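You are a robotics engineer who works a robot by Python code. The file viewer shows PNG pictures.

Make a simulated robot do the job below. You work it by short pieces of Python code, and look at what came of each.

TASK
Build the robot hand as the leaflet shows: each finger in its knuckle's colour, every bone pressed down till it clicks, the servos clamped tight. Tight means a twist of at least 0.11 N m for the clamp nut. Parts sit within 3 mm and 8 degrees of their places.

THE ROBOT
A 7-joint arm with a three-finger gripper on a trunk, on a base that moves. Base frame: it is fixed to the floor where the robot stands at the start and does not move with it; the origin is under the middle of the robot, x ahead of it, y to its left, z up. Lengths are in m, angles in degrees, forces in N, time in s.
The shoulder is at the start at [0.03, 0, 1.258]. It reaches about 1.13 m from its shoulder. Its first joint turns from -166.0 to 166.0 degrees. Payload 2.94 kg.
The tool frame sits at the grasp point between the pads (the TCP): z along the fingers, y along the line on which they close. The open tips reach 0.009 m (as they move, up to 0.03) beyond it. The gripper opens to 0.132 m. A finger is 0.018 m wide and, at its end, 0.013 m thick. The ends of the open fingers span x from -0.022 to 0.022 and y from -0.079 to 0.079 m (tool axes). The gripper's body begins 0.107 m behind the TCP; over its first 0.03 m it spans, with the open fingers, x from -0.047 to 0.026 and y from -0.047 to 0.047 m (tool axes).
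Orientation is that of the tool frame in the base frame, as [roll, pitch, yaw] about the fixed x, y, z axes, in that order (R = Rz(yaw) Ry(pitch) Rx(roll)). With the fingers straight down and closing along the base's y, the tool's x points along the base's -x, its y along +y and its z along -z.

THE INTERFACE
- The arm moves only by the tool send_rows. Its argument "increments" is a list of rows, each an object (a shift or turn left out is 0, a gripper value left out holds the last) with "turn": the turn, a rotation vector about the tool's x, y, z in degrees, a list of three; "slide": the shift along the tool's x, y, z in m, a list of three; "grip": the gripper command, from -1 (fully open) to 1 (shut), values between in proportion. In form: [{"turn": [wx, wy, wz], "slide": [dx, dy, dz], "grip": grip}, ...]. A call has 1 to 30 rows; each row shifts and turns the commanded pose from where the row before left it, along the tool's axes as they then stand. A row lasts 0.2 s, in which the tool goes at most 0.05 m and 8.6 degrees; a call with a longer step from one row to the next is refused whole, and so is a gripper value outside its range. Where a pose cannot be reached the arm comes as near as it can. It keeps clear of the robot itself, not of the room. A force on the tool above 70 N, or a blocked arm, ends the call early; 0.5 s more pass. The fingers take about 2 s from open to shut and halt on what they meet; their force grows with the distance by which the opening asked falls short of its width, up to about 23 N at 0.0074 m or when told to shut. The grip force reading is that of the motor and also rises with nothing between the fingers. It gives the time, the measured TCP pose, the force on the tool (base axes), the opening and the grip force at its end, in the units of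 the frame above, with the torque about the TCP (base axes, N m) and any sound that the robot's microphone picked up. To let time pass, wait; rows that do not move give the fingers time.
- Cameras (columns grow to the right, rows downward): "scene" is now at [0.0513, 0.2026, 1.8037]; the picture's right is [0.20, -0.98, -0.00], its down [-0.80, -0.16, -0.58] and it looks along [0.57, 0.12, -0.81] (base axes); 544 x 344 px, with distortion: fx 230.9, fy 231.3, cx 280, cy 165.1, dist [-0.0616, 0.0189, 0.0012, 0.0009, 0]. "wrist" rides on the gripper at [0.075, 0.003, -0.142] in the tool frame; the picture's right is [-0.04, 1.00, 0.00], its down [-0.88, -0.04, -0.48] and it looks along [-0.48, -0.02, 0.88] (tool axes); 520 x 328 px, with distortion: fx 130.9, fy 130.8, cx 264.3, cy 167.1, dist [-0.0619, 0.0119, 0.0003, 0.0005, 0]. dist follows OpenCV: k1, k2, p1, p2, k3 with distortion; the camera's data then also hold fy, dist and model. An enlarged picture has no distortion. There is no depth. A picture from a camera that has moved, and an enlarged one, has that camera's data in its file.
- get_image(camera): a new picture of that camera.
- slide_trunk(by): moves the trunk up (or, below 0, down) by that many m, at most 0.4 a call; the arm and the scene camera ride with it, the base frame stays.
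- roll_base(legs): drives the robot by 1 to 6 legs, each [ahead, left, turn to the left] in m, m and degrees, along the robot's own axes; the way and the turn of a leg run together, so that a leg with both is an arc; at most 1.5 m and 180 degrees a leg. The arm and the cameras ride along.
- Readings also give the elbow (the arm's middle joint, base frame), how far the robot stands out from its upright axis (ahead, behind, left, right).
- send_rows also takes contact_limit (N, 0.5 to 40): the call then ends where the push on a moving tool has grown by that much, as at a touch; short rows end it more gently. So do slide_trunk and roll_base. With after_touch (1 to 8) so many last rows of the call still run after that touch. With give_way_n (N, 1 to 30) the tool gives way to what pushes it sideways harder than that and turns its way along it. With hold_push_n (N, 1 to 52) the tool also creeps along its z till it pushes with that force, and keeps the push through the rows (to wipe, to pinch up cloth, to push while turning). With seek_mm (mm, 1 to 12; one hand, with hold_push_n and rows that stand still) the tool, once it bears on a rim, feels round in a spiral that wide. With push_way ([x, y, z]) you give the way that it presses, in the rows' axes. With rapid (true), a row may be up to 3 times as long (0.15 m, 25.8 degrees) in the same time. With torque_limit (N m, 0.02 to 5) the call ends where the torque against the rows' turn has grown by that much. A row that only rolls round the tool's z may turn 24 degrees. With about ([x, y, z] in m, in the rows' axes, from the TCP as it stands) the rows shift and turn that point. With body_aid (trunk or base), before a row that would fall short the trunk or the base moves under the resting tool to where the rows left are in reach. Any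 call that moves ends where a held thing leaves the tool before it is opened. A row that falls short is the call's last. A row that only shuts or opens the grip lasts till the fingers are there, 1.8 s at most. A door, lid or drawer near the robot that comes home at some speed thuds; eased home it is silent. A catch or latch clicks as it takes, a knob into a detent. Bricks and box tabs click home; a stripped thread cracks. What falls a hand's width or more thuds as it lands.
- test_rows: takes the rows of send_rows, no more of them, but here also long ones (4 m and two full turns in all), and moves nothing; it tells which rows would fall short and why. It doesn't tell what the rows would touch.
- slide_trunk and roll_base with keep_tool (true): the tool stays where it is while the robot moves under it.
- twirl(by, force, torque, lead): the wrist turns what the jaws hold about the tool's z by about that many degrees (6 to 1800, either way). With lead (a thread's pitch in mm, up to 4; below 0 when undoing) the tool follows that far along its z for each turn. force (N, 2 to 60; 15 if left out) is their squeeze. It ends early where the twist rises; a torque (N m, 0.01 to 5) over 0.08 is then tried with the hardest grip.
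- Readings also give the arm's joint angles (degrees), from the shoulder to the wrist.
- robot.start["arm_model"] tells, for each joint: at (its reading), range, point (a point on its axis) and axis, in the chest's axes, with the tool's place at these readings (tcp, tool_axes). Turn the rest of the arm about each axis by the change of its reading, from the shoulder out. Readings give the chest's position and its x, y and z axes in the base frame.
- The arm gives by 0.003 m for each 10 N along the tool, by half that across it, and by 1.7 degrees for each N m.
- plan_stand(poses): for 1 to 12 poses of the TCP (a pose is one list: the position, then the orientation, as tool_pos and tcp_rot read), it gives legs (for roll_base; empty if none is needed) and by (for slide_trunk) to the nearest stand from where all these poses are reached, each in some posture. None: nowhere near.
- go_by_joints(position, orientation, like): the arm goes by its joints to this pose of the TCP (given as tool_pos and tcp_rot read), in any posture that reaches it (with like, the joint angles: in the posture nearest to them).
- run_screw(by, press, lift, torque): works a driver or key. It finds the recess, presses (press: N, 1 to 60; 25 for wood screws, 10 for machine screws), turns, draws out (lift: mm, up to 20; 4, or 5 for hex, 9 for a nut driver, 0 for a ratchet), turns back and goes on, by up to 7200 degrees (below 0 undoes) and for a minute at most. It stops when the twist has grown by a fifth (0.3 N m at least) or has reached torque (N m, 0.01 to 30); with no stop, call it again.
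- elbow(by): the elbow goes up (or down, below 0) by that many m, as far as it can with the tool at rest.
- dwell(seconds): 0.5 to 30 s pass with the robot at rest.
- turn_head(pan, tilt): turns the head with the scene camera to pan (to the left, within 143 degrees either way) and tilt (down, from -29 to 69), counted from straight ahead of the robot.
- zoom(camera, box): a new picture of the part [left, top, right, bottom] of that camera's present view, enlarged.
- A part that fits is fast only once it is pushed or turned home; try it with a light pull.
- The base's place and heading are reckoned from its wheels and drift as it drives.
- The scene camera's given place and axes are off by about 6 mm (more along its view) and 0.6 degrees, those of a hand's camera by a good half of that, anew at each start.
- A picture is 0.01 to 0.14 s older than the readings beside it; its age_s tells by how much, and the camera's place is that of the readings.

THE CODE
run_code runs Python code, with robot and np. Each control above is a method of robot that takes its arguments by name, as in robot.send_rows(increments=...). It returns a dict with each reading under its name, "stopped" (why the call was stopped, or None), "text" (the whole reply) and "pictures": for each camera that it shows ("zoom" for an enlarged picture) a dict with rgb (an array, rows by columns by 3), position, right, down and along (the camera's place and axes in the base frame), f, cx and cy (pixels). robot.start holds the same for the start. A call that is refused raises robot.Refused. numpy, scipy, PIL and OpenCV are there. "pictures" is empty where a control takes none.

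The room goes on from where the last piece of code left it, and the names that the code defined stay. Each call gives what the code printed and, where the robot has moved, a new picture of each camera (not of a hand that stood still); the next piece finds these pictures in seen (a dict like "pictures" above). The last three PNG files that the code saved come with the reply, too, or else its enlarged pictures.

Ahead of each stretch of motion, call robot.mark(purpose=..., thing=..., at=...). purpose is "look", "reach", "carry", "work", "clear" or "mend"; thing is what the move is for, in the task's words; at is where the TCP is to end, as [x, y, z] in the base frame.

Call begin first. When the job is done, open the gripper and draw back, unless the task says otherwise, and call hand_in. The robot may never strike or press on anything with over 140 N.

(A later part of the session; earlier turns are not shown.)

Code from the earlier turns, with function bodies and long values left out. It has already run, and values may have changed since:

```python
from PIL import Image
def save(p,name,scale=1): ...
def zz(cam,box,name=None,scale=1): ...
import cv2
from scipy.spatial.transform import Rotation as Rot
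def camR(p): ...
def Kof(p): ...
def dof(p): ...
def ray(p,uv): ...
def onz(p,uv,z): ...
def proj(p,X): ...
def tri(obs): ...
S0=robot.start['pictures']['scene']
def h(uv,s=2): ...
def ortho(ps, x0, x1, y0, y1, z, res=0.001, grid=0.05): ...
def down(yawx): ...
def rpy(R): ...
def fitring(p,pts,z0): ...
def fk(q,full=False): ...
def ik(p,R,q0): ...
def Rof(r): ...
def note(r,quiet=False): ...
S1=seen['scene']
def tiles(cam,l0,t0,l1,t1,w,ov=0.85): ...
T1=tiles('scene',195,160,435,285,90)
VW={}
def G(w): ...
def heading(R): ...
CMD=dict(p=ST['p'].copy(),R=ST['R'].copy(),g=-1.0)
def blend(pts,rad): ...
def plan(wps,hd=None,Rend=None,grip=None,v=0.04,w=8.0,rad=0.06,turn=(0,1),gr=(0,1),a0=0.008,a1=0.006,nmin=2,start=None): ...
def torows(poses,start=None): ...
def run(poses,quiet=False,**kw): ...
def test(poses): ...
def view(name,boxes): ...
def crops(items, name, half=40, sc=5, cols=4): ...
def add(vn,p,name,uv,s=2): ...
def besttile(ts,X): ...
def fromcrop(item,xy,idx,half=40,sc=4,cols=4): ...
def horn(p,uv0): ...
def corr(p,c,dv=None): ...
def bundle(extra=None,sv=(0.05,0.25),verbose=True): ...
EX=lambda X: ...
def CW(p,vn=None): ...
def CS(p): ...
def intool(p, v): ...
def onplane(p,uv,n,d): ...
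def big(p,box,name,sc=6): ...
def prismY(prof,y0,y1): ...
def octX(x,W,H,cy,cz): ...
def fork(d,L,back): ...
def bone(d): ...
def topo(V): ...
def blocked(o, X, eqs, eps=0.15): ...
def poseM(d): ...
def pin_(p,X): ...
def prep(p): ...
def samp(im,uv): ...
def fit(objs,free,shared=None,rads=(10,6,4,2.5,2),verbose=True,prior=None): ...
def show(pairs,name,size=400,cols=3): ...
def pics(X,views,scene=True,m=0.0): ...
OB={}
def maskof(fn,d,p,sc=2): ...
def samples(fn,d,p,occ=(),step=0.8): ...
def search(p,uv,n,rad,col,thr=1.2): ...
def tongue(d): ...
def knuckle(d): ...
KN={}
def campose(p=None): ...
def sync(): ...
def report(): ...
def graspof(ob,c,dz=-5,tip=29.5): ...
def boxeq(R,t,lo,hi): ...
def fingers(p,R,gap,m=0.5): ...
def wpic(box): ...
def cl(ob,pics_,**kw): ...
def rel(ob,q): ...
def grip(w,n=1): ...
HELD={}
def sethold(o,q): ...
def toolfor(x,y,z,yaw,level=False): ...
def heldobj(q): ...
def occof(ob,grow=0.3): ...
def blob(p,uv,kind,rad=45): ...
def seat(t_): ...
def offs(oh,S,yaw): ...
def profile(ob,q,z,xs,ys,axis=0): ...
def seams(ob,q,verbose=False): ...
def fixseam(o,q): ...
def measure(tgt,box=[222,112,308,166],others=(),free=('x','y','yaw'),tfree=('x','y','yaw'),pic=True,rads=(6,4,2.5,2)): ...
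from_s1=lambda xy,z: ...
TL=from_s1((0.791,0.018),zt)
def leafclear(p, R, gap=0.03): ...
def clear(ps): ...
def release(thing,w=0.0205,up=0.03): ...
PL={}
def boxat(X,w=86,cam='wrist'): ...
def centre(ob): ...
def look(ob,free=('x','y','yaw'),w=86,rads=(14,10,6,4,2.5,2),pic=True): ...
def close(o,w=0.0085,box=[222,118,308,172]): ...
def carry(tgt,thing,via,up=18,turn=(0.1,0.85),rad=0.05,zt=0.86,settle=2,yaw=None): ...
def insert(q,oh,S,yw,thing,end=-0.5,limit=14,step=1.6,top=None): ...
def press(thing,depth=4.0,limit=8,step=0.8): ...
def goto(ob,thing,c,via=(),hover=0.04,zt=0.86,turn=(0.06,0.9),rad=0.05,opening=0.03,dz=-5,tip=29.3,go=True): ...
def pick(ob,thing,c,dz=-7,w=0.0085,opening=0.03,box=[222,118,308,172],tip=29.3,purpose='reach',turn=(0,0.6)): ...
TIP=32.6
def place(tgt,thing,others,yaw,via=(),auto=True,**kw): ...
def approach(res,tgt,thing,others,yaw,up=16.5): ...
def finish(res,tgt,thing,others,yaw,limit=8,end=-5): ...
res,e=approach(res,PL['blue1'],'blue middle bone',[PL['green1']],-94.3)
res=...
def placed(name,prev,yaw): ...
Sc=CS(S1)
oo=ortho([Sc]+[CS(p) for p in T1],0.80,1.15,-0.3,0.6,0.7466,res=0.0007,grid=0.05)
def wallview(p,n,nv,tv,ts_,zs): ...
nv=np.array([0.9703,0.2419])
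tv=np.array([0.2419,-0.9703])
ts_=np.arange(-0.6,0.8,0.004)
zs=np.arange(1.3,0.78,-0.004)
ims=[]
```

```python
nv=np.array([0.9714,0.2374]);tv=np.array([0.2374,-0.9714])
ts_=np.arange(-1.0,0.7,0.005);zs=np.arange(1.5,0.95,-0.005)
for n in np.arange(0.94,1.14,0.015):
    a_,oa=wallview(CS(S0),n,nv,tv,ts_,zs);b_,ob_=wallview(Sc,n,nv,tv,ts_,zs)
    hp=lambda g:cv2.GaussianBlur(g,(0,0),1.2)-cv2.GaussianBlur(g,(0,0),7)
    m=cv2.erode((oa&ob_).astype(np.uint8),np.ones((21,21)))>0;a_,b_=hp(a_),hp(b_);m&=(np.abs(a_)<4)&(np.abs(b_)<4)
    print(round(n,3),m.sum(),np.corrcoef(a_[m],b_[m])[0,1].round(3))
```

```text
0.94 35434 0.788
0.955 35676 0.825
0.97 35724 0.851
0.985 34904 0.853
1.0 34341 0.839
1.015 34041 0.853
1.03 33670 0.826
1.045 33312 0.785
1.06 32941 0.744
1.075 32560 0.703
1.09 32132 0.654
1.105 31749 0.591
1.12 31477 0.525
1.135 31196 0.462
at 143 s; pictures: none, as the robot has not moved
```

```python
def overlay(p,tp,tR,items,name,sc=2,crop=None):
    im=cv2.resize(p['rgb'].astype(np.uint8),None,fx=sc,fy=sc,interpolation=cv2.INTER_CUBIC)
    for zc,rr,col in items:
        t=np.linspace(0,2*np.pi,90);P=np.stack([rr*np.cos(t),rr*np.sin(t),np.full_like(t,zc)],1)@tR.T+tp
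        uv=(proj(p,P)+0.5)*sc-0.5;cv2.polylines(im,[np.round(uv).astype(np.int32)],True,col,1,cv2.LINE_AA)
    if crop:im=im[crop[1]*sc:crop[3]*sc,crop[0]*sc:crop[2]*sc]
    Image.fromarray(im).save(name)
its=[(-0.107,0.05,(0,255,0)),(-0.14,0.05,(0,255,0)),(-0.18,0.05,(0,255,255)),(-0.22,0.05,(0,255,255)),(-0.268,0.05,(255,255,255)),(-0.268,0.065,(255,0,255)),(-0.32,0.05,(255,255,255))]
overlay(Sc,VW['w1']['p'],VW['w1']['R'],its,'z1.png',9,(420,160,544,250))
tp,tR=campose();pz=CS(zz('scene',[255,175,335,265]));overlay(pz,tp,tR,its,'z2.png',2)
```

```text
at 143 s; pictures: z1.png, z2.png
```

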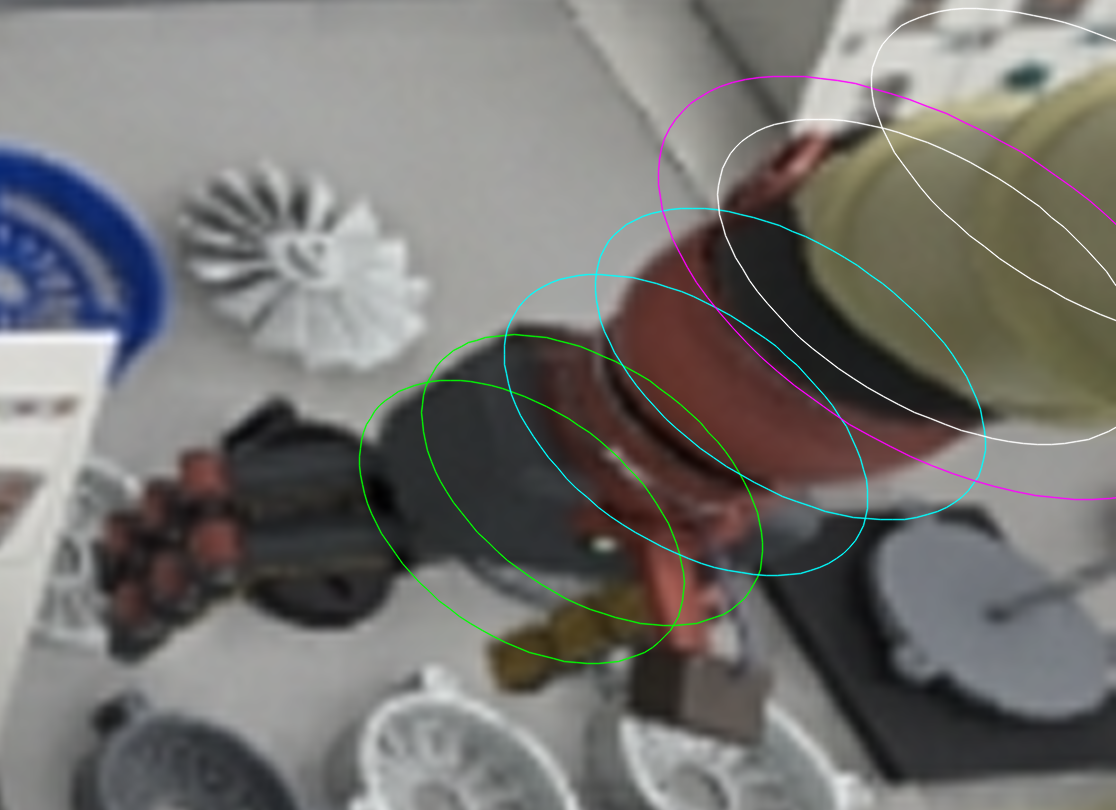

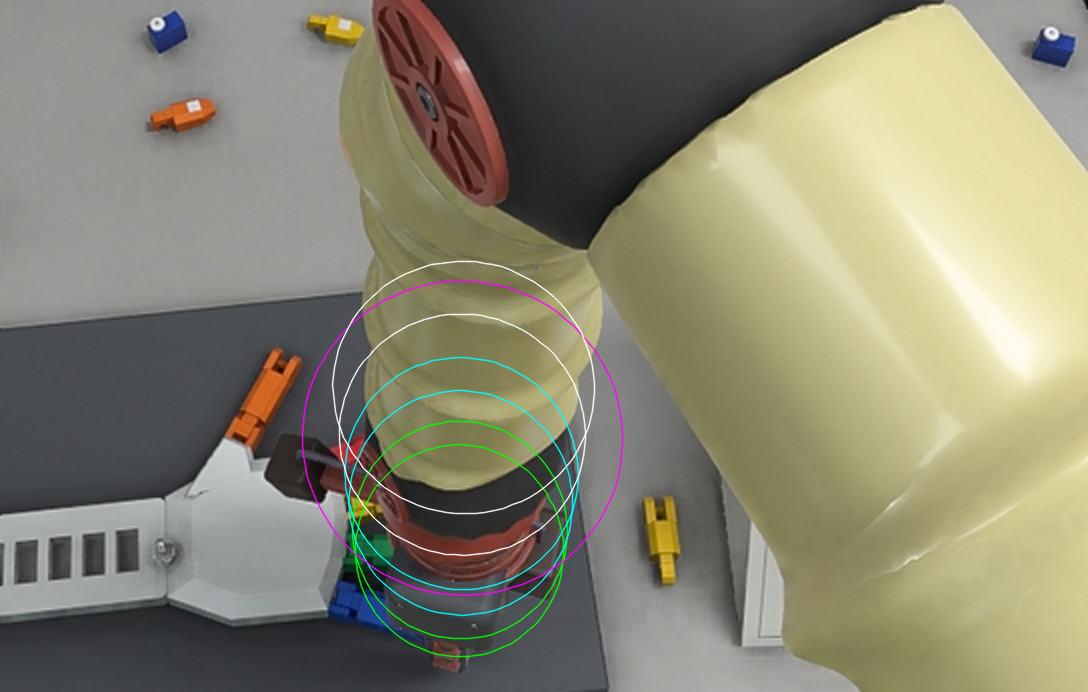

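```python
def wallclear(p,R):
    n3=np.r_[nv,0];cam=np.array([[0.095,0.022,-0.14],[0.095,-0.018,-0.14],[0.095,0.022,-0.17],[0.095,-0.018,-0.17]])@R.T+p
    return 0.99-max((cam@n3).max(),(p+R@[0,0,-0.12])@n3+0.052,(p+R@[0,0,-0.268])@n3+0.047)
def clear(ps): 
    c=[leafclear(p,R,max(0.02,0.066*(1-g))) for p,R,g in ps];w_=min(wallclear(p,R) for p,R,g in ps)
    print('clearance: leaflet %.3f (row %d of %d), wall %.3f'%(min(c),np.argmin(c),len(c),w_));return min(min(c),w_+0.02)
r=goto(OB['green2'],'green middle bone',28,via=[[0.70,0.19,0.85]],zt=0.85,dz=-7.8,tip=TIP,rad=[0.04,0.1,0.04])
if r and not r['stopped']:
    print(r['contact_force'])
    o,q=look(OB['green2'],('x','y','yaw','L'),pic=False);OB['green2']=o
    v=view('w13',[boxat((802,86,756)),boxat((865,80,760)),boxat((858,325,756)),boxat((830,440,760))])
    o=pick(OB['green2'],'green middle bone',28,dz=-7.8,tip=TIP)
```

```text
18 rows; ['every row is in reach']
clearance: leaflet 0.074 (row 7 of 18), wall 0.010
err mm [ 1.2 -0.7 -2.7] deg [-0.  0. -0.]
cam-derived [912.5 176.4 818.9] hd 137.81 tilt [-0.01 -0.05] | err [ 0.41 -0.17 -1.9 ] [-0.05  0.01 -0.09]
[0.4, -0.6, -0.6]
n 386 of 478 med 0.23 inl 0.97
green2 {'x': 889.72, 'y': 196.59, 'z': 756, 'yaw': -41.75, 'L': 33.16}
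cam in tool [ 0.0753  0.0029 -0.142 ] [ 0.204  -0.045   0.1372]
clearance: leaflet 0.223 (row 1 of 6), wall 0.010
err mm [-0.6 -1.4 -0.7] deg [-0.22  0.06  0.05]
n 349 of 463 med 0.19 inl 0.97
green2 {'x': 890.74, 'y': 197.03, 'z': 756, 'yaw': -41.82, 'L': 33.16}
before closing [27.91  0.73 24.92] force [0.4, 0.0, 0.0]
clock: 149.3 | tool_pos: [0.9101, 0.177, 0.7804] | tcp_rot: [-179.7, 0.1, 138.3] | contact_force: [0.5, -0.6, -0.4] | mean force: [-0.12, -0.12, 0.06] | torque: [0.0, -0.01, 0.01] | finger_gap: 0.0173 | grasp_force: 16.6 | joint angles: [-19.8, 64.8, 22.6, 48.3, 0.0, 44.1, 61.5] | joints allow a turn about the tool's z of: [110.0, -230.0] | chest position: [0.1797, -0.0738, 1.2571]
n 379 of 491 med 0.23 inl 0.92
green2 {'x': 889.2, 'y': 195.62, 'z': 756, 'yaw': -41.73, 'L': 33.16}
in tool [27.42 -0.79 24.87] ypr [-0.02  0.01  0.15]
at 149 s; pictures: scene, wrist, c.png
```

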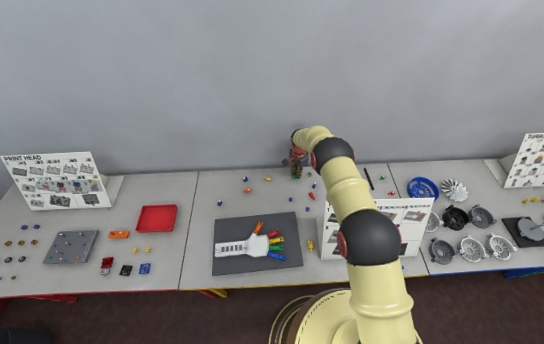

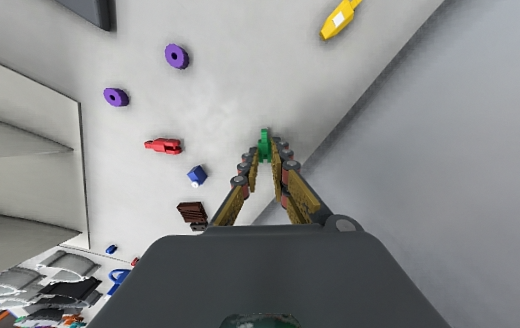

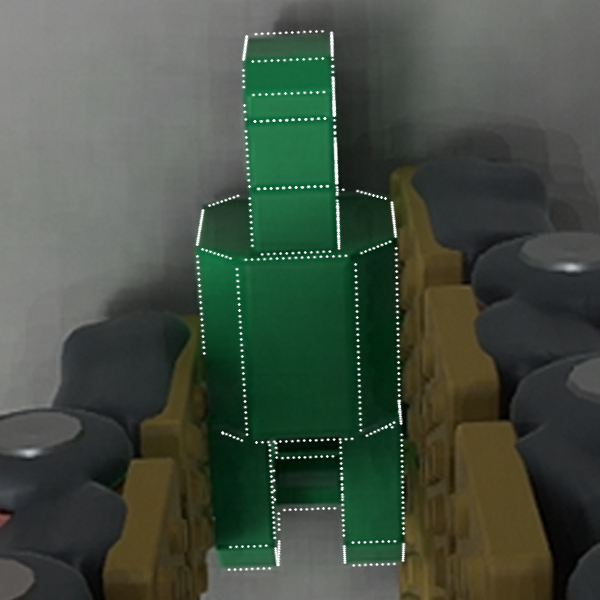

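```python
def place(tgt,thing,others,yaw,via=(),auto=True,limit=8,**kw):
    r=carry(tgt,thing,via,yaw=yaw,**kw)
    if r is None or r['stopped']:return
    tl0=HELD['tl'].copy()
    q,oh,ts=measure(tgt,others=others);S,yw=seat(ts[0]);e=offs(oh,S,yw);res=(q,oh,ts)
    dm=np.array([[a['d'][n]-b['d'][n] for n in'xy'] for a,b in zip(ts,[tgt]+list(others))])
    ok=np.linalg.norm(HELD['tl']-tl0)<0.8 and np.linalg.norm(e[:2])<5.5 and np.abs(dm-dm[0]).max()<0.8
    if not(ok and auto):print('holding for a check');return res
    if np.linalg.norm(e[:2])>2.0:
        res,e=approach(res,tgt,thing,others,yaw,up=min(16.5,e[2]-1))
        if np.linalg.norm(e[:2])>2.0:print('holding for a check');return res
    return finish(res,tgt,thing,others,yaw,limit=limit)
res=place(PL['green1'],'green middle bone',[PL['yellow1']],-80.1,via=[[0.70,0.19,0.85]],zt=0.85,up=21,rad=[0.04,0.1,0.05])
```

```text
21 rows; ['every row is in reach']
clearance: leaflet 0.071 (row 10 of 21), wall 0.011
clock: 153.6 | tool_pos: [0.5213, 0.16, 0.8136] | tcp_rot: [179.8, 0.0, 100.2] | contact_force: [0.1, 0.6, -0.2] | mean force: [0.58, 0.28, -0.28] | torque: [0.0, 0.0, 0.01] | finger_gap: 0.0173 | grasp_force: 17.0 | joint angles: [-36.7, 21.6, 51.5, 101.0, -0.7, 5.5, 117.2] | joints allow a turn about the tool's z of: [220.0, -290.0] | chest position: [0.1773, -0.0744, 1.2573]
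err mm [-2.  -0.2 -0.2] deg [ 0.03 -0.2   0.28]
cam-derived [522.2 157.9 814.2] hd 100.33 tilt [0.26 0.01] | err [-1.05 -2.31  0.42] [ 0.01 -0.26  0.41]
in tool [27.23 -0.85 24.87] ypr [-0.02  0.01  0.15]
  green1 seen - map [-0.96, -1.18, 0.0, 0.18]
  yellow1 seen - map [-0.88, -0.8, 0.0, 0.56]
held - seat: along 1.31 lateral -0.56 up 21.40 yaw 0.23
clock: 157.5 | tool_pos: [0.5215, 0.1605, 0.7928] | tcp_rot: [-180.0, -0.4, 99.7] | contact_force: [-0.9, 0.6, 1.9] | torque: [0.03, 0.06, -0.01] | finger_gap: 0.0173 | grasp_force: 17.1 | joint angles: [-36.4, 23.2, 54.3, 97.3, 4.8, 4.9, 111.9] | joints allow a turn about the tool's z of: [220.0, -280.0] | chest position: [0.1769, -0.0743, 1.2573] | heard: snap | stopped in row 17: the force on the tool changed by as much as was asked; the commanded pose now lies on the row's line, as far along as the tool got
STOPPED stopped in row 17: the force on the tool changed by as much as was asked; the commanded pose now lies on the row's line, as far along as the tool got
cam-derived [522.7 160.5 793. ] hd 99.6 tilt [-0.2   0.35] | err [1.25 0.   0.17] [-0.04  0.13 -0.1 ]
in tool [27.58 -1.04 24.87] ypr [0.35 1.77 0.14]
  green1 seen - map [-0.59, 0.52, 0.0, 0.0]
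  yellow1 seen - map [-0.76, 0.73, 0.0, 0.46]
held - seat: along -0.11 lateral -0.12 up 0.38 yaw 0.05
at 157 s; pictures: scene, wrist, c.png
```

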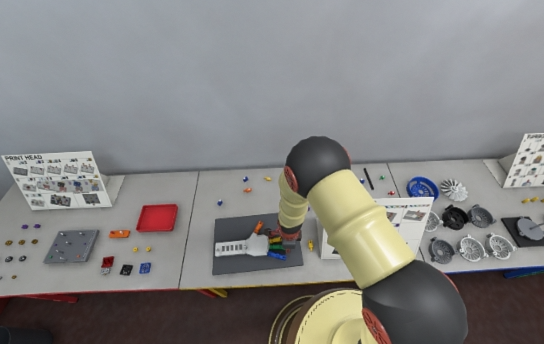

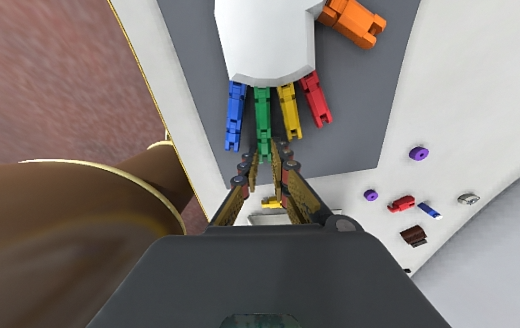

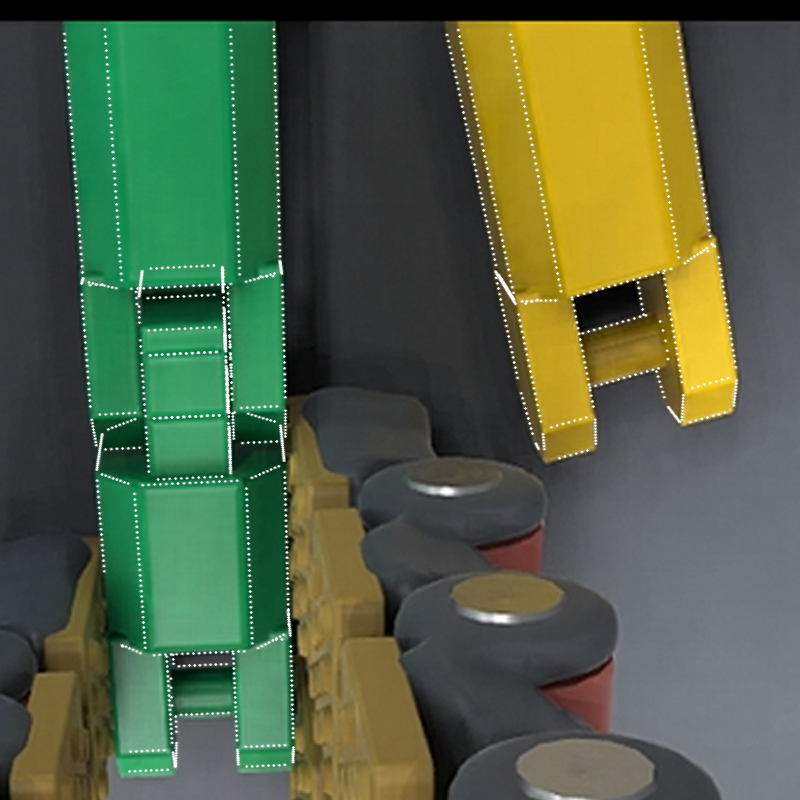

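```python
placed('green2',PL['green1'],-80.1)
r=release('green middle bone',w=0.0215)
pa=CS(zz('scene',[300,195,350,265]));save(pa,'z1.png',2)
pb=wpic([225,165,365,253]);save(pb,'z2.png',2)
save(VW['w2']['full'],'z3.png',2)
```

```text
clock: 159.8 | tool_pos: [0.5231, 0.1595, 0.823] | tcp_rot: [-179.7, -0.2, 99.7] | contact_force: [-0.2, -0.2, 0.4] | torque: [0.04, 0.01, -0.02] | finger_gap: 0.0217 | grasp_force: 0.0 | joint angles: [-36.4, 19.5, 52.5, 100.6, 3.1, 7.2, 113.7] | joints allow a turn about the tool's z of: [220.0, -280.0] | chest position: [0.1773, -0.0744, 1.2573]
err mm [ 0.4 -1.   0. ] deg [-0.21  0.13  0.1 ]
at 160 s; pictures: scene, wrist, z1.png, z2.png, z3.png
```

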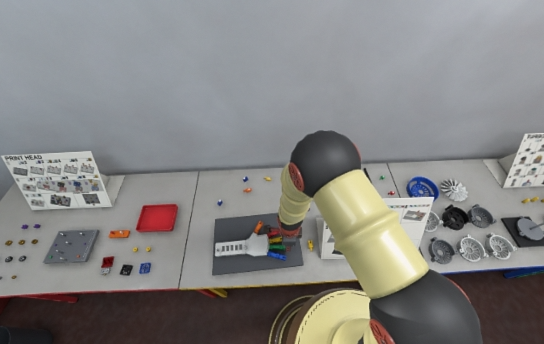

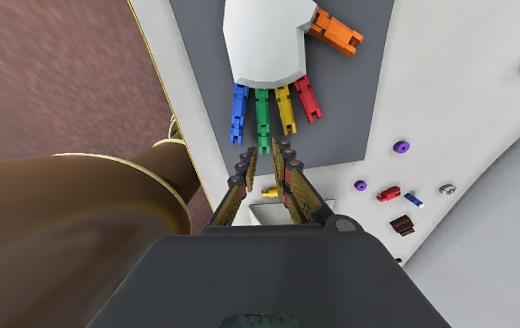

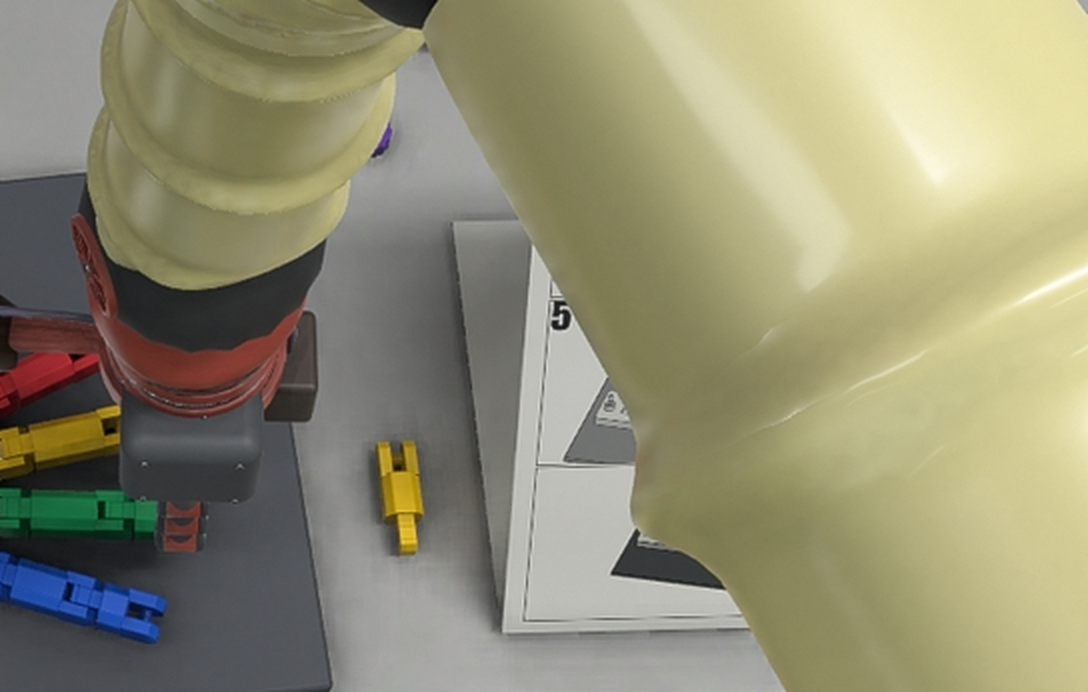

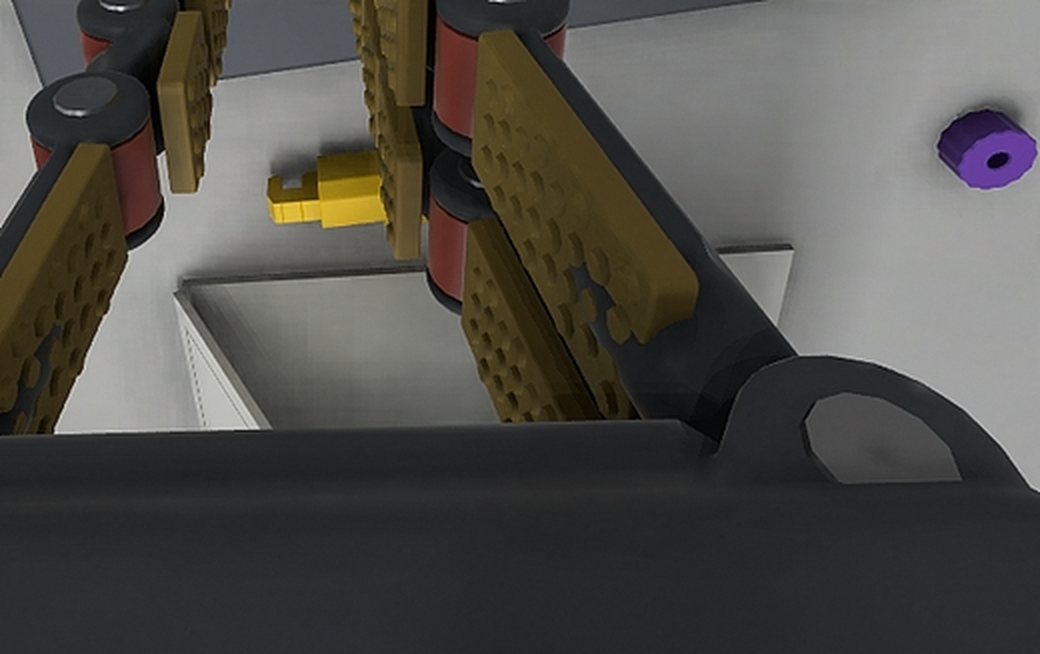

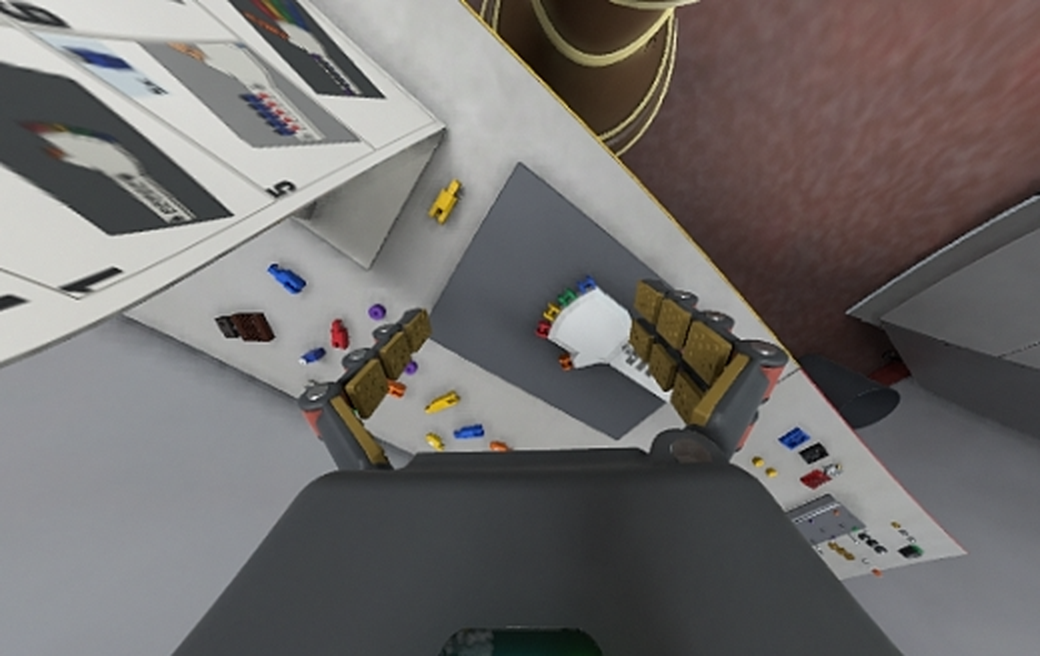

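```python
BLc=tri([(pa,h((502,632))),(pb,h((174,293)))]);print(BLc)
def lineplane(p,uvs):
    ds=np.array([ray(p,uv)[1] for uv in uvs]);n=np.linalg.svd(ds)[2][-1];return n,n@p['position']
w2f=CW(VW['w2']['full'],'w2')
pl=[lineplane(pa,[h((502,632)),h((533,240))]),lineplane(pb,[h((174,293)),h((262,428))]),lineplane(w2f,[h((444,126)),h((150,283)),h((0,355))])]
for z in(0.752,0.85,0.95,1.0137):
    A=np.array([n[:2] for n,_ in pl]);b=np.array([d-n[2]*z for n,d in pl]);xy=np.linalg.lstsq(A,b,rcond=None)[0];print(z,xy,xy@nv,xy@tv,(A@xy-b).round(4))
print(TL[:2]@nv,TL[:2]@tv)
BL=BLc[0]
u=np.r_[tv,0]
aa,bb=np.meshgrid(np.r_[np.linspace(0,0.06,13),np.linspace(0.07,0.43,37)],np.linspace(0,1,70));SH=BL+aa.reshape(-1,1)*u+bb.reshape(-1,1)*(TL-BL)
SH=np.vstack([SH,SH+np.r_[nv,0]*0.004])
def leafclear(p,R,gap=0.03,parts=False):
    L=(SH-p)@R
    def box(lo,hi):return np.linalg.norm(np.maximum(np.maximum(np.array(lo)-L,L-np.array(hi)),0),axis=1).min()
    cyl=np.hypot(np.maximum(np.hypot(L[:,0],L[:,1])-0.049,0),np.maximum(L[:,2]+0.16,0)).min();g=gap/2
    c=dict(f1=box((-.011,-g-.021,-.04),(.011,0,.034)),f1b=box((-.013,-max(.046,g+.021),-.107),(.013,0,-.04)),f2=box((-.024,0,-.04),(.024,g+.021,.034)),f2b=box((-.026,0,-.107),(.026,max(.046,g+.021),-.04)),
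           body=box((-.028,-.048,-.17),(.028,.048,-.107)),back=box((-.048,-.026,-.17),(0,.026,-.107)),cam=box((0,-.022,-.185),(.097,.026,-.125)),cyl=cyl,part=box((-.03,-.01,.01),(.045,.01,.035)))
    return {k:round(float(x),4) for k,x in c.items()} if parts else min(c.values())
pg,hg=graspof(OB['yellow2'],28,-7.0,TIP)
for roll in(0,6,8,10):
    R=down(hg)@Rot.from_euler('x',roll,degrees=True).as_matrix();ax=np.array([pg[0],pg[1],0.756]);p=ax-R@[0,0,0.026]
    print(roll,R[:,2].round(2),leafclear(p,R,0.028,True))
```

```text
(array([0.5029, 0.0125, 0.7576]), [np.float64(3.8818399855715304e-05), np.float64(3.88183998557113e-05)])
0.752 [0.4996 0.0116] 0.48809740961422915 0.10731610231993673 [0.0002 0.0001 0.0002]
0.85 [0.556  0.0231] 0.5455338526097737 0.1095791859672642 [0.0004 0.0002 0.0005]
0.95 [0.6134 0.0347] 0.6041424679113503 0.11188845499514968 [0.0007 0.0003 0.0009]
1.0137 [0.6501 0.0422] 0.6414761558584543 0.11335945936591259 [0.0008 0.0004 0.0011]
0.6439012979934715 0.11274269521922427
0 [ 0.  0. -1.] {'f1': 0.015, 'f1b': 0.0, 'f2': 0.0384, 'f2b': 0.0383, 'body': 0.0, 'back': 0.0136, 'cam': 0.0239, 'cyl': 0.007, 'part': 0.0294}
6 [ 0.02 -0.1  -0.99] {'f1': 0.0166, 'f1b': 0.002, 'f2': 0.0448, 'f2b': 0.0452, 'body': 0.006, 'back': 0.0276, 'cam': 0.0376, 'cyl': 0.023, 'part': 0.0309}
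8 [ 0.03 -0.14 -0.99] {'f1': 0.0179, 'f1b': 0.005, 'f2': 0.0465, 'f2b': 0.0475, 'body': 0.0107, 'back': 0.0324, 'cam': 0.0425, 'cyl': 0.0287, 'part': 0.0314}
10 [ 0.04 -0.17 -0.98] {'f1': 0.0196, 'f1b': 0.0076, 'f2': 0.0479, 'f2b': 0.0497, 'body': 0.0155, 'back': 0.0371, 'cam': 0.0474, 'cyl': 0.0345, 'part': 0.0319}
at 160 s; pictures: none, as the robot has not moved
```

```python
def tiltgrasp(ob,c,zin,roll=0,pitch=0,yin=-0.8):
    d=ob['d'];a=np.radians(d['yaw']);ax=np.array([d['x']+c*np.cos(a),d['y']+c*np.sin(a),d['z']])*0.001
    R=down((d['yaw']+180)%360)@Rot.from_euler('xy',[roll,pitch],degrees=True).as_matrix()
    return ax-R@[0,yin*0.001,zin*0.001],R
pg,Rg=tiltgrasp(OB['yellow2'],28,27,roll=9)
ph=pg-Rg[:,2]*0.035;p0,_=sync()
ps=plan([[p0[0]+0.005,p0[1]-0.01,0.845],ph-Rg[:,2]*0.025,ph],Rend=Rg,grip=G(0.026),turn=(0.0,0.7),gr=(0.1,0.5),rad=0.03,a1=0.003,w=7)
test(ps);c_=clear(ps);print(leafclear(pg,Rg,0.026,True));print(min(leafclear(p,R,0.026) for p,R,g in ps))
print(robot.test_rows(increments=torows(ps+[(pg,Rg,ps[-1][2])]))['text'][:400])
if c_>0.008:
    robot.mark(purpose='reach',thing='yellow middle bone',at=[float(x) for x in pg])
    r=run(ps);report()
    o,q=look(OB['yellow2'],('x','y','yaw','L'));OB['yellow2']=o
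    zz('scene',[285,205,345,275],'z1.png',2)
```

```text
21 rows; ['every row is in reach']
clearance: leaflet 0.010 (row 20 of 21), wall 0.374
{'f1': 0.0201, 'f1b': 0.007, 'f2': 0.048, 'f2b': 0.0495, 'body': 0.014, 'back': 0.0357, 'cam': 0.046, 'cyl': 0.0326, 'part': 0.0324}
0.010491495017061135
every row is in reach
clock: 164.3 | tool_pos: [0.5601, 0.0753, 0.8139] | tcp_rot: [-171.1, -0.1, -166.4] | contact_force: [-0.4, 0.5, 0.5] | torque: [0.05, -0.04, -0.01] | finger_gap: 0.0257 | grasp_force: 0.1 | joint angles: [-29.1, 17.6, 58.2, 96.0, -39.8, 13.4, 54.7] | joints allow a turn about the tool's z of: [140.0, -290.0] | chest position: [0.1783, -0.0743, 1.2579]
err mm [ 0.1  0.2 -3.2] deg [ 0.07  0.12 -0.01]
cam-derived [559.5  76.7 813.9] hd 193.54 tilt [ 2.03 -8.53] | err [-0.51  1.58 -3.2 ] [ 0.18  0.07 -0.07]
n 348 of 599 med 0.29 inl 0.88
yellow2 {'x': 534.39, 'y': 58.59, 'z': 756, 'yaw': 13.72, 'L': 34.95}
at 164 s; pictures: scene, wrist, c.png, z1.png
```

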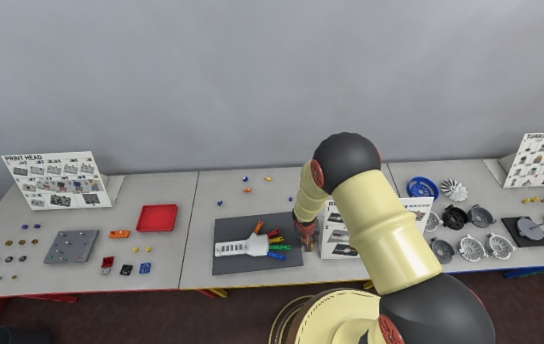

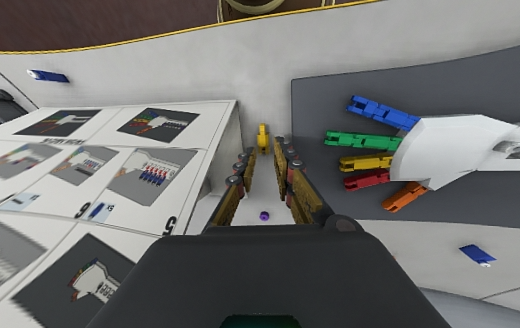

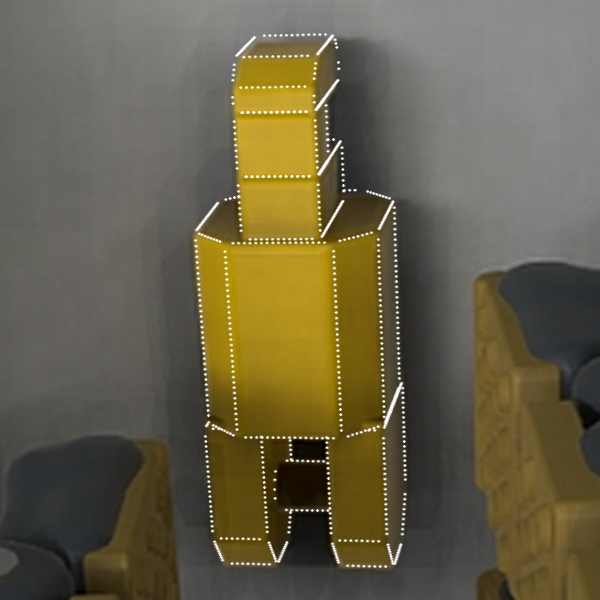

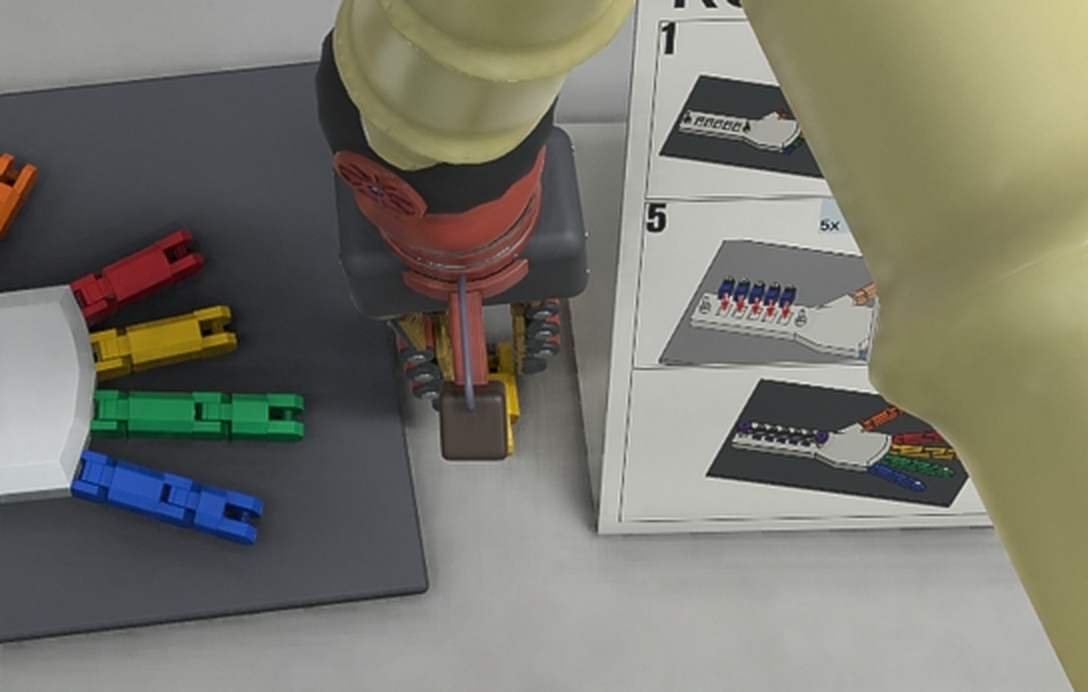

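```python
pg,Rg=tiltgrasp(OB['yellow2'],28,26.5,roll=9);p0,_=sync()
ps=plan([pg-Rg[:,2]*0.02,pg],Rend=Rg,v=0.005,a0=0.003,a1=0.0008,rad=0.01);clear(ps)
robot.mark(purpose='reach',thing='yellow middle bone',at=[float(x) for x in pg])
r=run(ps,contact_limit=4);report()
q=wpic([222,118,308,172]);o=cl(OB['yellow2'],[q]);fit([o],['x','y','yaw'],rads=(14,10,6,4,2.5,2));tl,Rl=rel(o,q);print(tl, tl+Rl[:,0]*28)
show([(o,q)],'c0.png',size=600)
if abs(tl[1])<3.5 and tl[2]<28.5:
    grip(0.0085);q=wpic([222,118,308,172])
    HELD.update(ob=o,tl=np.array([tl[0],-0.85,tl[2]-0.5]),Rl=down(180))
    oh=heldobj(q);fit([oh],['x','y','yaw'],rads=(10,6,4,2.5,2));o6=cl(oh,[q]);fit([o6],['x','y','z','yaw','pitch','roll'],rads=(4,3,2.5,2));print(rel(o6,q)[0],Rot.from_matrix(down(180).T@rel(o6,q)[1]).as_euler('ZYX',degrees=True))
    fixseam(oh,q);sethold(oh,q);show([(oh,q),(o6,q)],'c.png',size=600)
```

```text
clearance: leaflet 0.007 (row 5 of 11), wall 0.376
clock: 166.8 | tool_pos: [0.5609, 0.0702, 0.7826] | tcp_rot: [-171.1, -0.1, -166.4] | contact_force: [-0.8, -0.9, -0.4] | torque: [-0.01, 0.01, 0.0] | finger_gap: 0.0257 | grasp_force: 0.1 | joint angles: [-28.3, 19.4, 63.5, 90.2, -43.7, 12.4, 57.9] | joints allow a turn about the tool's z of: [130.0, -300.0] | chest position: [0.1784, -0.0743, 1.2579]
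err mm [0.5 0.2 0.6] deg [ 0.07  0.12 -0.12]
cam-derived [560.9  69.8 782.9] hd 193.62 tilt [ 2.03 -8.53] | err [ 0.49 -0.24  0.85] [ 0.19  0.08 -0.1 ]
n 333 of 598 med 0.4 inl 0.85
yellow2 {'x': 534.79, 'y': 56.91, 'z': 756, 'yaw': 13.8, 'L': 34.95}
[28.4022 -2.1678 27.572 ] [ 0.4024 -2.0833 27.5421]
clock: 168.3 | tool_pos: [0.5606, 0.0692, 0.783] | tcp_rot: [-170.5, -0.2, -166.4] | contact_force: [-0.2, -1.3, 5.0] | mean force: [0.2, -0.2, 0.85] | torque: [-0.06, -0.02, 0.01] | finger_gap: 0.0181 | grasp_force: 18.3 | joint angles: [-28.7, 19.2, 63.8, 89.8, -43.9, 13.1, 58.5] | joints allow a turn about the tool's z of: [130.0, -310.0] | chest position: [0.1781, -0.0746, 1.258]
n 336 of 492 med 0.37 inl 0.83
yellow2 {'x': 534.94, 'y': 57.62, 'z': np.float64(757.13), 'yaw': 13.65, 'L': 34.95, 'pitch': np.float64(0.13), 'roll': np.float64(-9.4)}
n 280 of 432 med 0.39 inl 0.82
yellow2 {'x': 534.28, 'y': 57.73, 'z': 758.79, 'yaw': 13.39, 'L': 34.95, 'pitch': 1.3, 'roll': -10.0}
[28.168  -1.7999 25.552 ] [ 0.0173  1.1766 -0.5909]
in tool [27.32 -1.8  27.23] ypr [ 0.08 -0.01 -0.  ]
at 168 s; pictures: scene, wrist, c0.png, c.png
```

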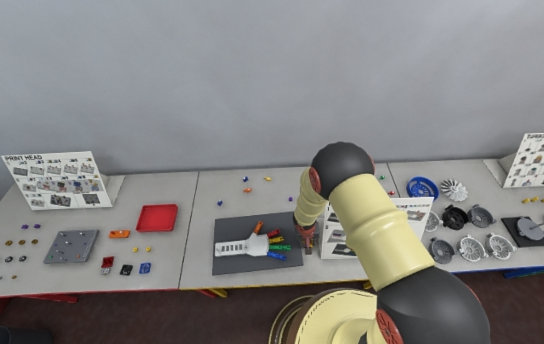

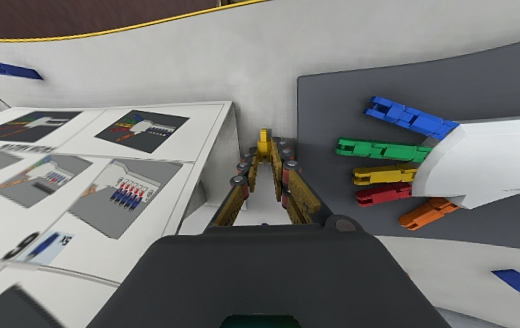

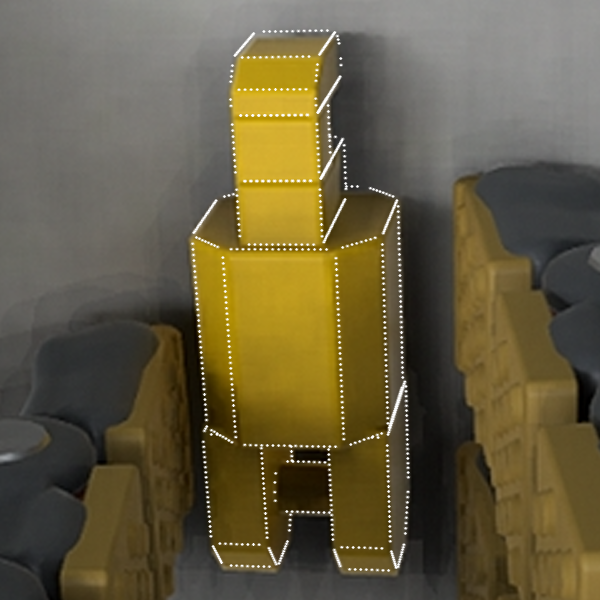

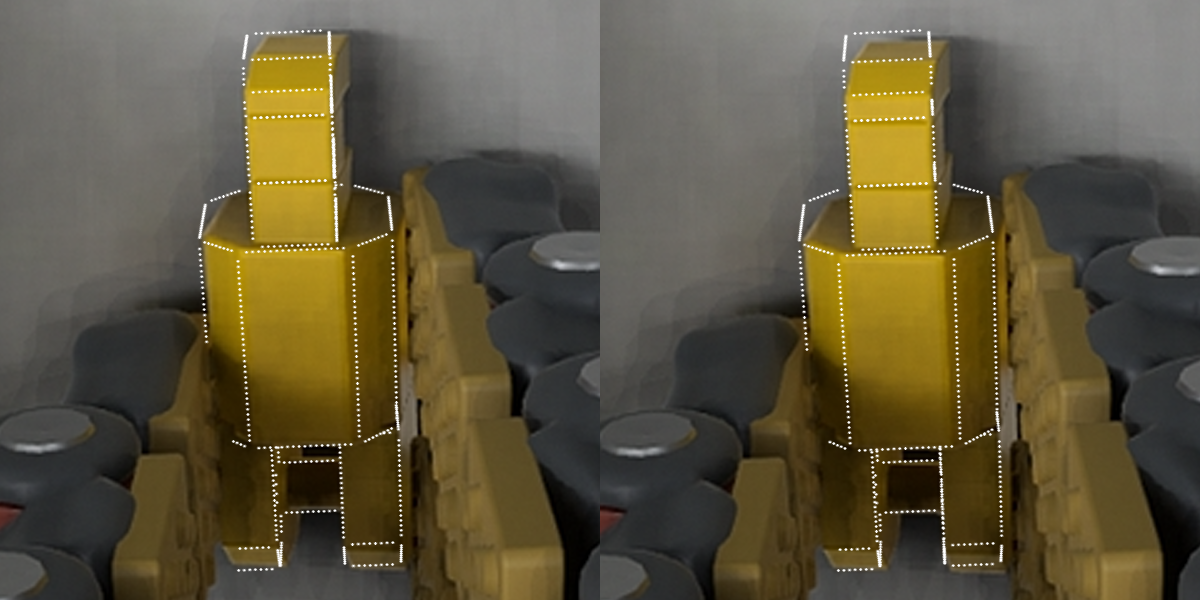

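```python
p0,R0=sync()
ps=plan([p0-R0[:,2]*0.018],Rend=R0,v=0.006,a0=0.0012,a1=0.003)
robot.mark(purpose='carry',thing='yellow middle bone',at=[float(x) for x in ps[-1][0]])
r=run(ps);report()
q=wpic([222,118,308,172]);save(q,'z1.png',2)
outs=[]
for ro in(0,5,9):
    HELD.update(tl=np.array([27.8,-0.9,27.2]),Rl=Rot.from_euler('x',-ro,degrees=True).as_matrix()@down(180))
    oh=heldobj(q);fit([oh],['x','y','yaw','roll'],rads=(8,6,4,3,2.5,2),prior=dict(roll=20));outs.append(oh);print(rel(oh,q)[0],Rot.from_matrix(down(180).T@rel(oh,q)[1]).as_euler('ZYX',degrees=True))
show([(o_,q) for o_ in outs],'c.png',size=550)
```

```text
clock: 170.1 | tool_pos: [0.5595, 0.0729, 0.8006] | tcp_rot: [-170.6, -0.2, -166.4] | contact_force: [-0.5, 0.8, 0.2] | torque: [-0.02, 0.01, 0.02] | finger_gap: 0.0181 | grasp_force: 18.5 | joint angles: [-29.0, 17.9, 61.4, 92.9, -41.8, 13.6, 56.6] | joints allow a turn about the tool's z of: [140.0, -290.0] | chest position: [0.1784, -0.0743, 1.2579]
err mm [-0.2 -0.1 -0.8] deg [-0.01  0.07  0.04]
cam-derived [559.1  72.1 800. ] hd 193.55 tilt [ 2.06 -9.09] | err [-0.58 -0.9  -1.38] [ 0.04  0.01 -0.02]
n 294 of 436 med 0.41 inl 0.81
yellow2 {'x': 533.7, 'y': 59.56, 'z': np.float64(773.39), 'yaw': 13.75, 'L': 34.95, 'pitch': np.float64(0.13), 'roll': -10.24}
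[27.5578 -1.8212 27.3513] [ 0.2049 -0.0338 -0.8741]
n 351 of 498 med 0.36 inl 0.81
yellow2 {'x': 533.7, 'y': 59.6, 'z': np.float64(773.39), 'yaw': 13.79, 'L': 34.95, 'pitch': np.float64(0.13), 'roll': -9.86}
[27.5514 -1.7892 27.346 ] [ 0.2435 -0.0401 -0.4986]
n 352 of 498 med 0.4 inl 0.82
yellow2 {'x': 533.7, 'y': 59.59, 'z': np.float64(773.39), 'yaw': 13.81, 'L': 34.95, 'pitch': np.float64(0.13), 'roll': -9.86}
[27.5541 -1.7891 27.346 ] [ 0.2595 -0.0428 -0.4979]
at 170 s; pictures: scene, wrist, z1.png, c.png
```

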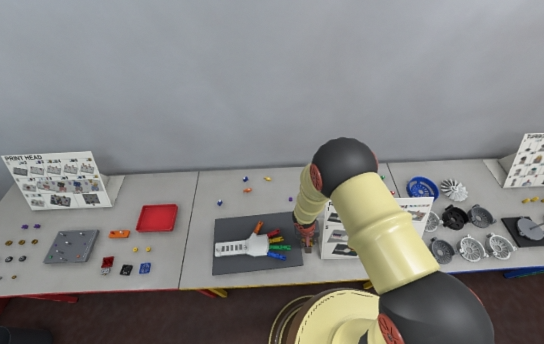

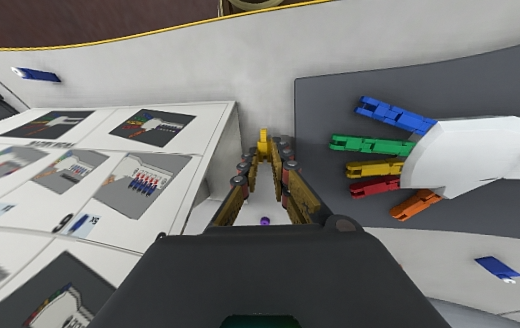

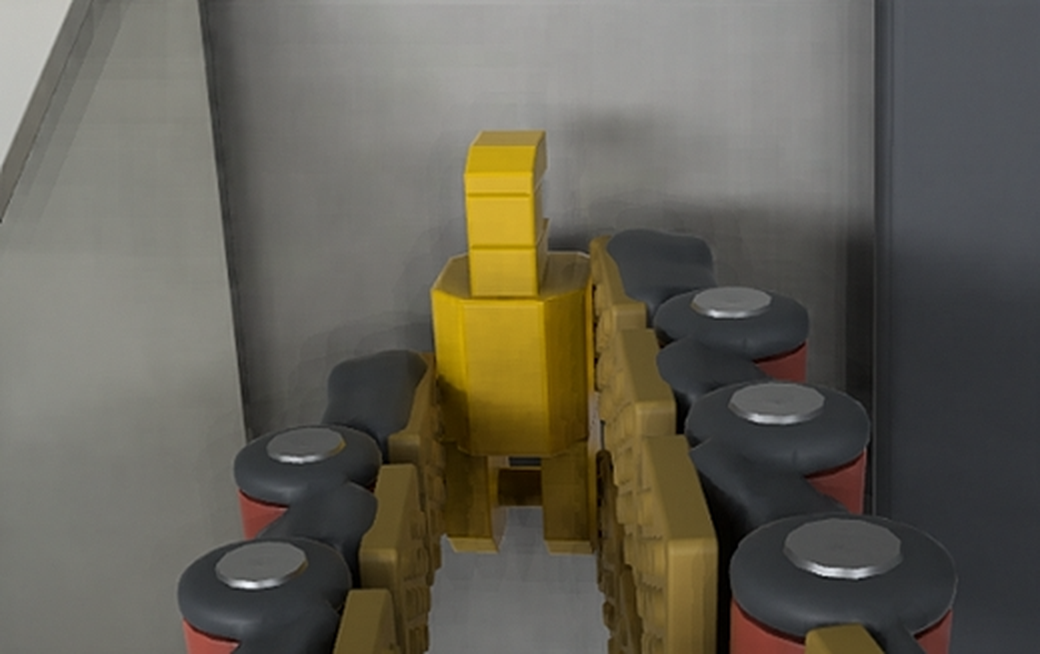

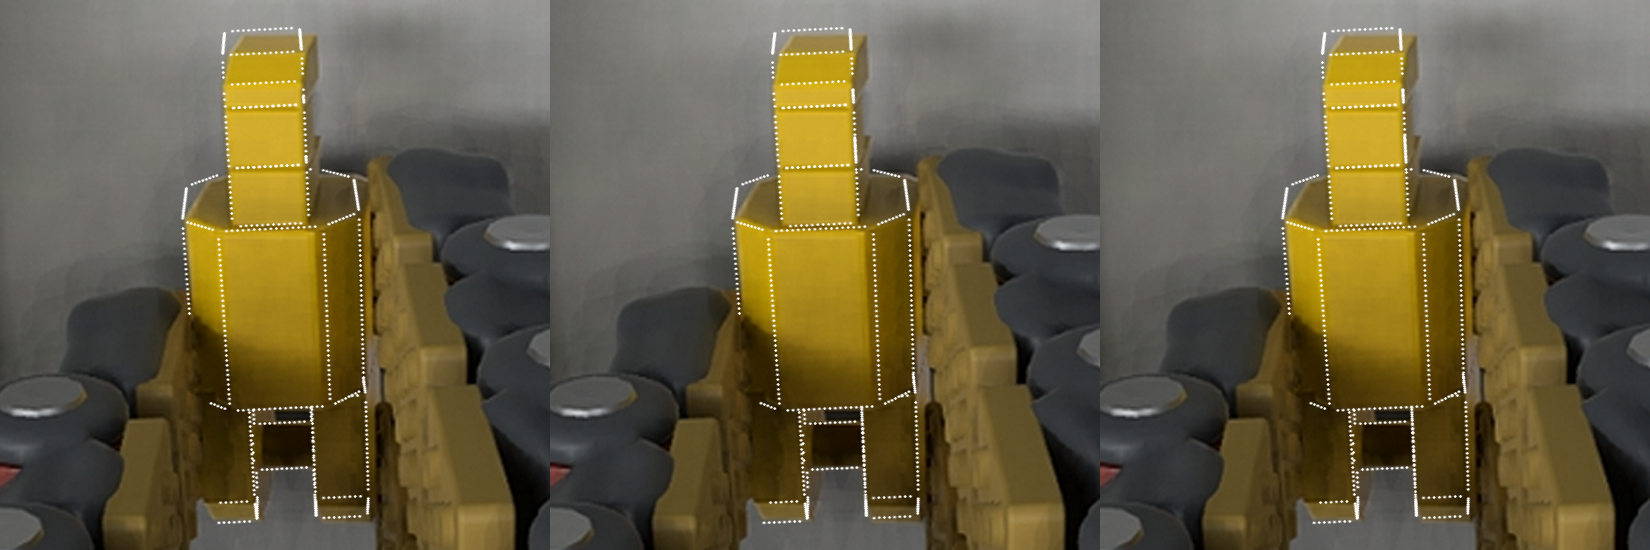

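```python
outs=[]
for ro in(0,-3):
    o_=cl(oh,[q],roll=ro,y=58.8);fit([o_],['x','y','yaw','roll'],rads=(6,4,3,2.5,2),prior=dict(roll=20));outs.append(o_);print(rel(o_,q)[0],Rot.from_matrix(down(180).T@rel(o_,q)[1]).as_euler('ZYX',degrees=True))
o6=cl(outs[0],[q]);fit([o6],['x','y','z','yaw','roll','pitch'],rads=(3,2.5,2));print(rel(o6,q)[0],Rot.from_matrix(down(180).T@rel(o6,q)[1]).as_euler('ZYX',degrees=True))
show([(o_,q) for o_ in outs+[o6]],'c.png',size=550)
```

```text
n 249 of 556 med 0.48 inl 0.76
yellow2 {'x': 533.73, 'y': 59.52, 'z': np.float64(773.39), 'yaw': 14.17, 'L': 34.95, 'pitch': np.float64(0.13), 'roll': -2.4}
[27.5459 -1.8696 27.3593] [ 0.6187 -0.102   6.9597]
n 350 of 503 med 0.49 inl 0.79
yellow2 {'x': 533.69, 'y': 59.66, 'z': np.float64(773.39), 'yaw': 14.33, 'L': 34.95, 'pitch': np.float64(0.13), 'roll': -9.06}
[27.5524 -1.7209 27.3348] [ 0.769  -0.1268  0.3009]
n 384 of 563 med 0.48 inl 0.82
yellow2 {'x': 532.98, 'y': 59.95, 'z': 775.1, 'yaw': 13.93, 'L': 34.95, 'pitch': 1.03, 'roll': -7.61}
[28.1768 -1.5616 25.5819] [0.5243 0.8211 1.7496]
at 170 s; pictures: c.png
```

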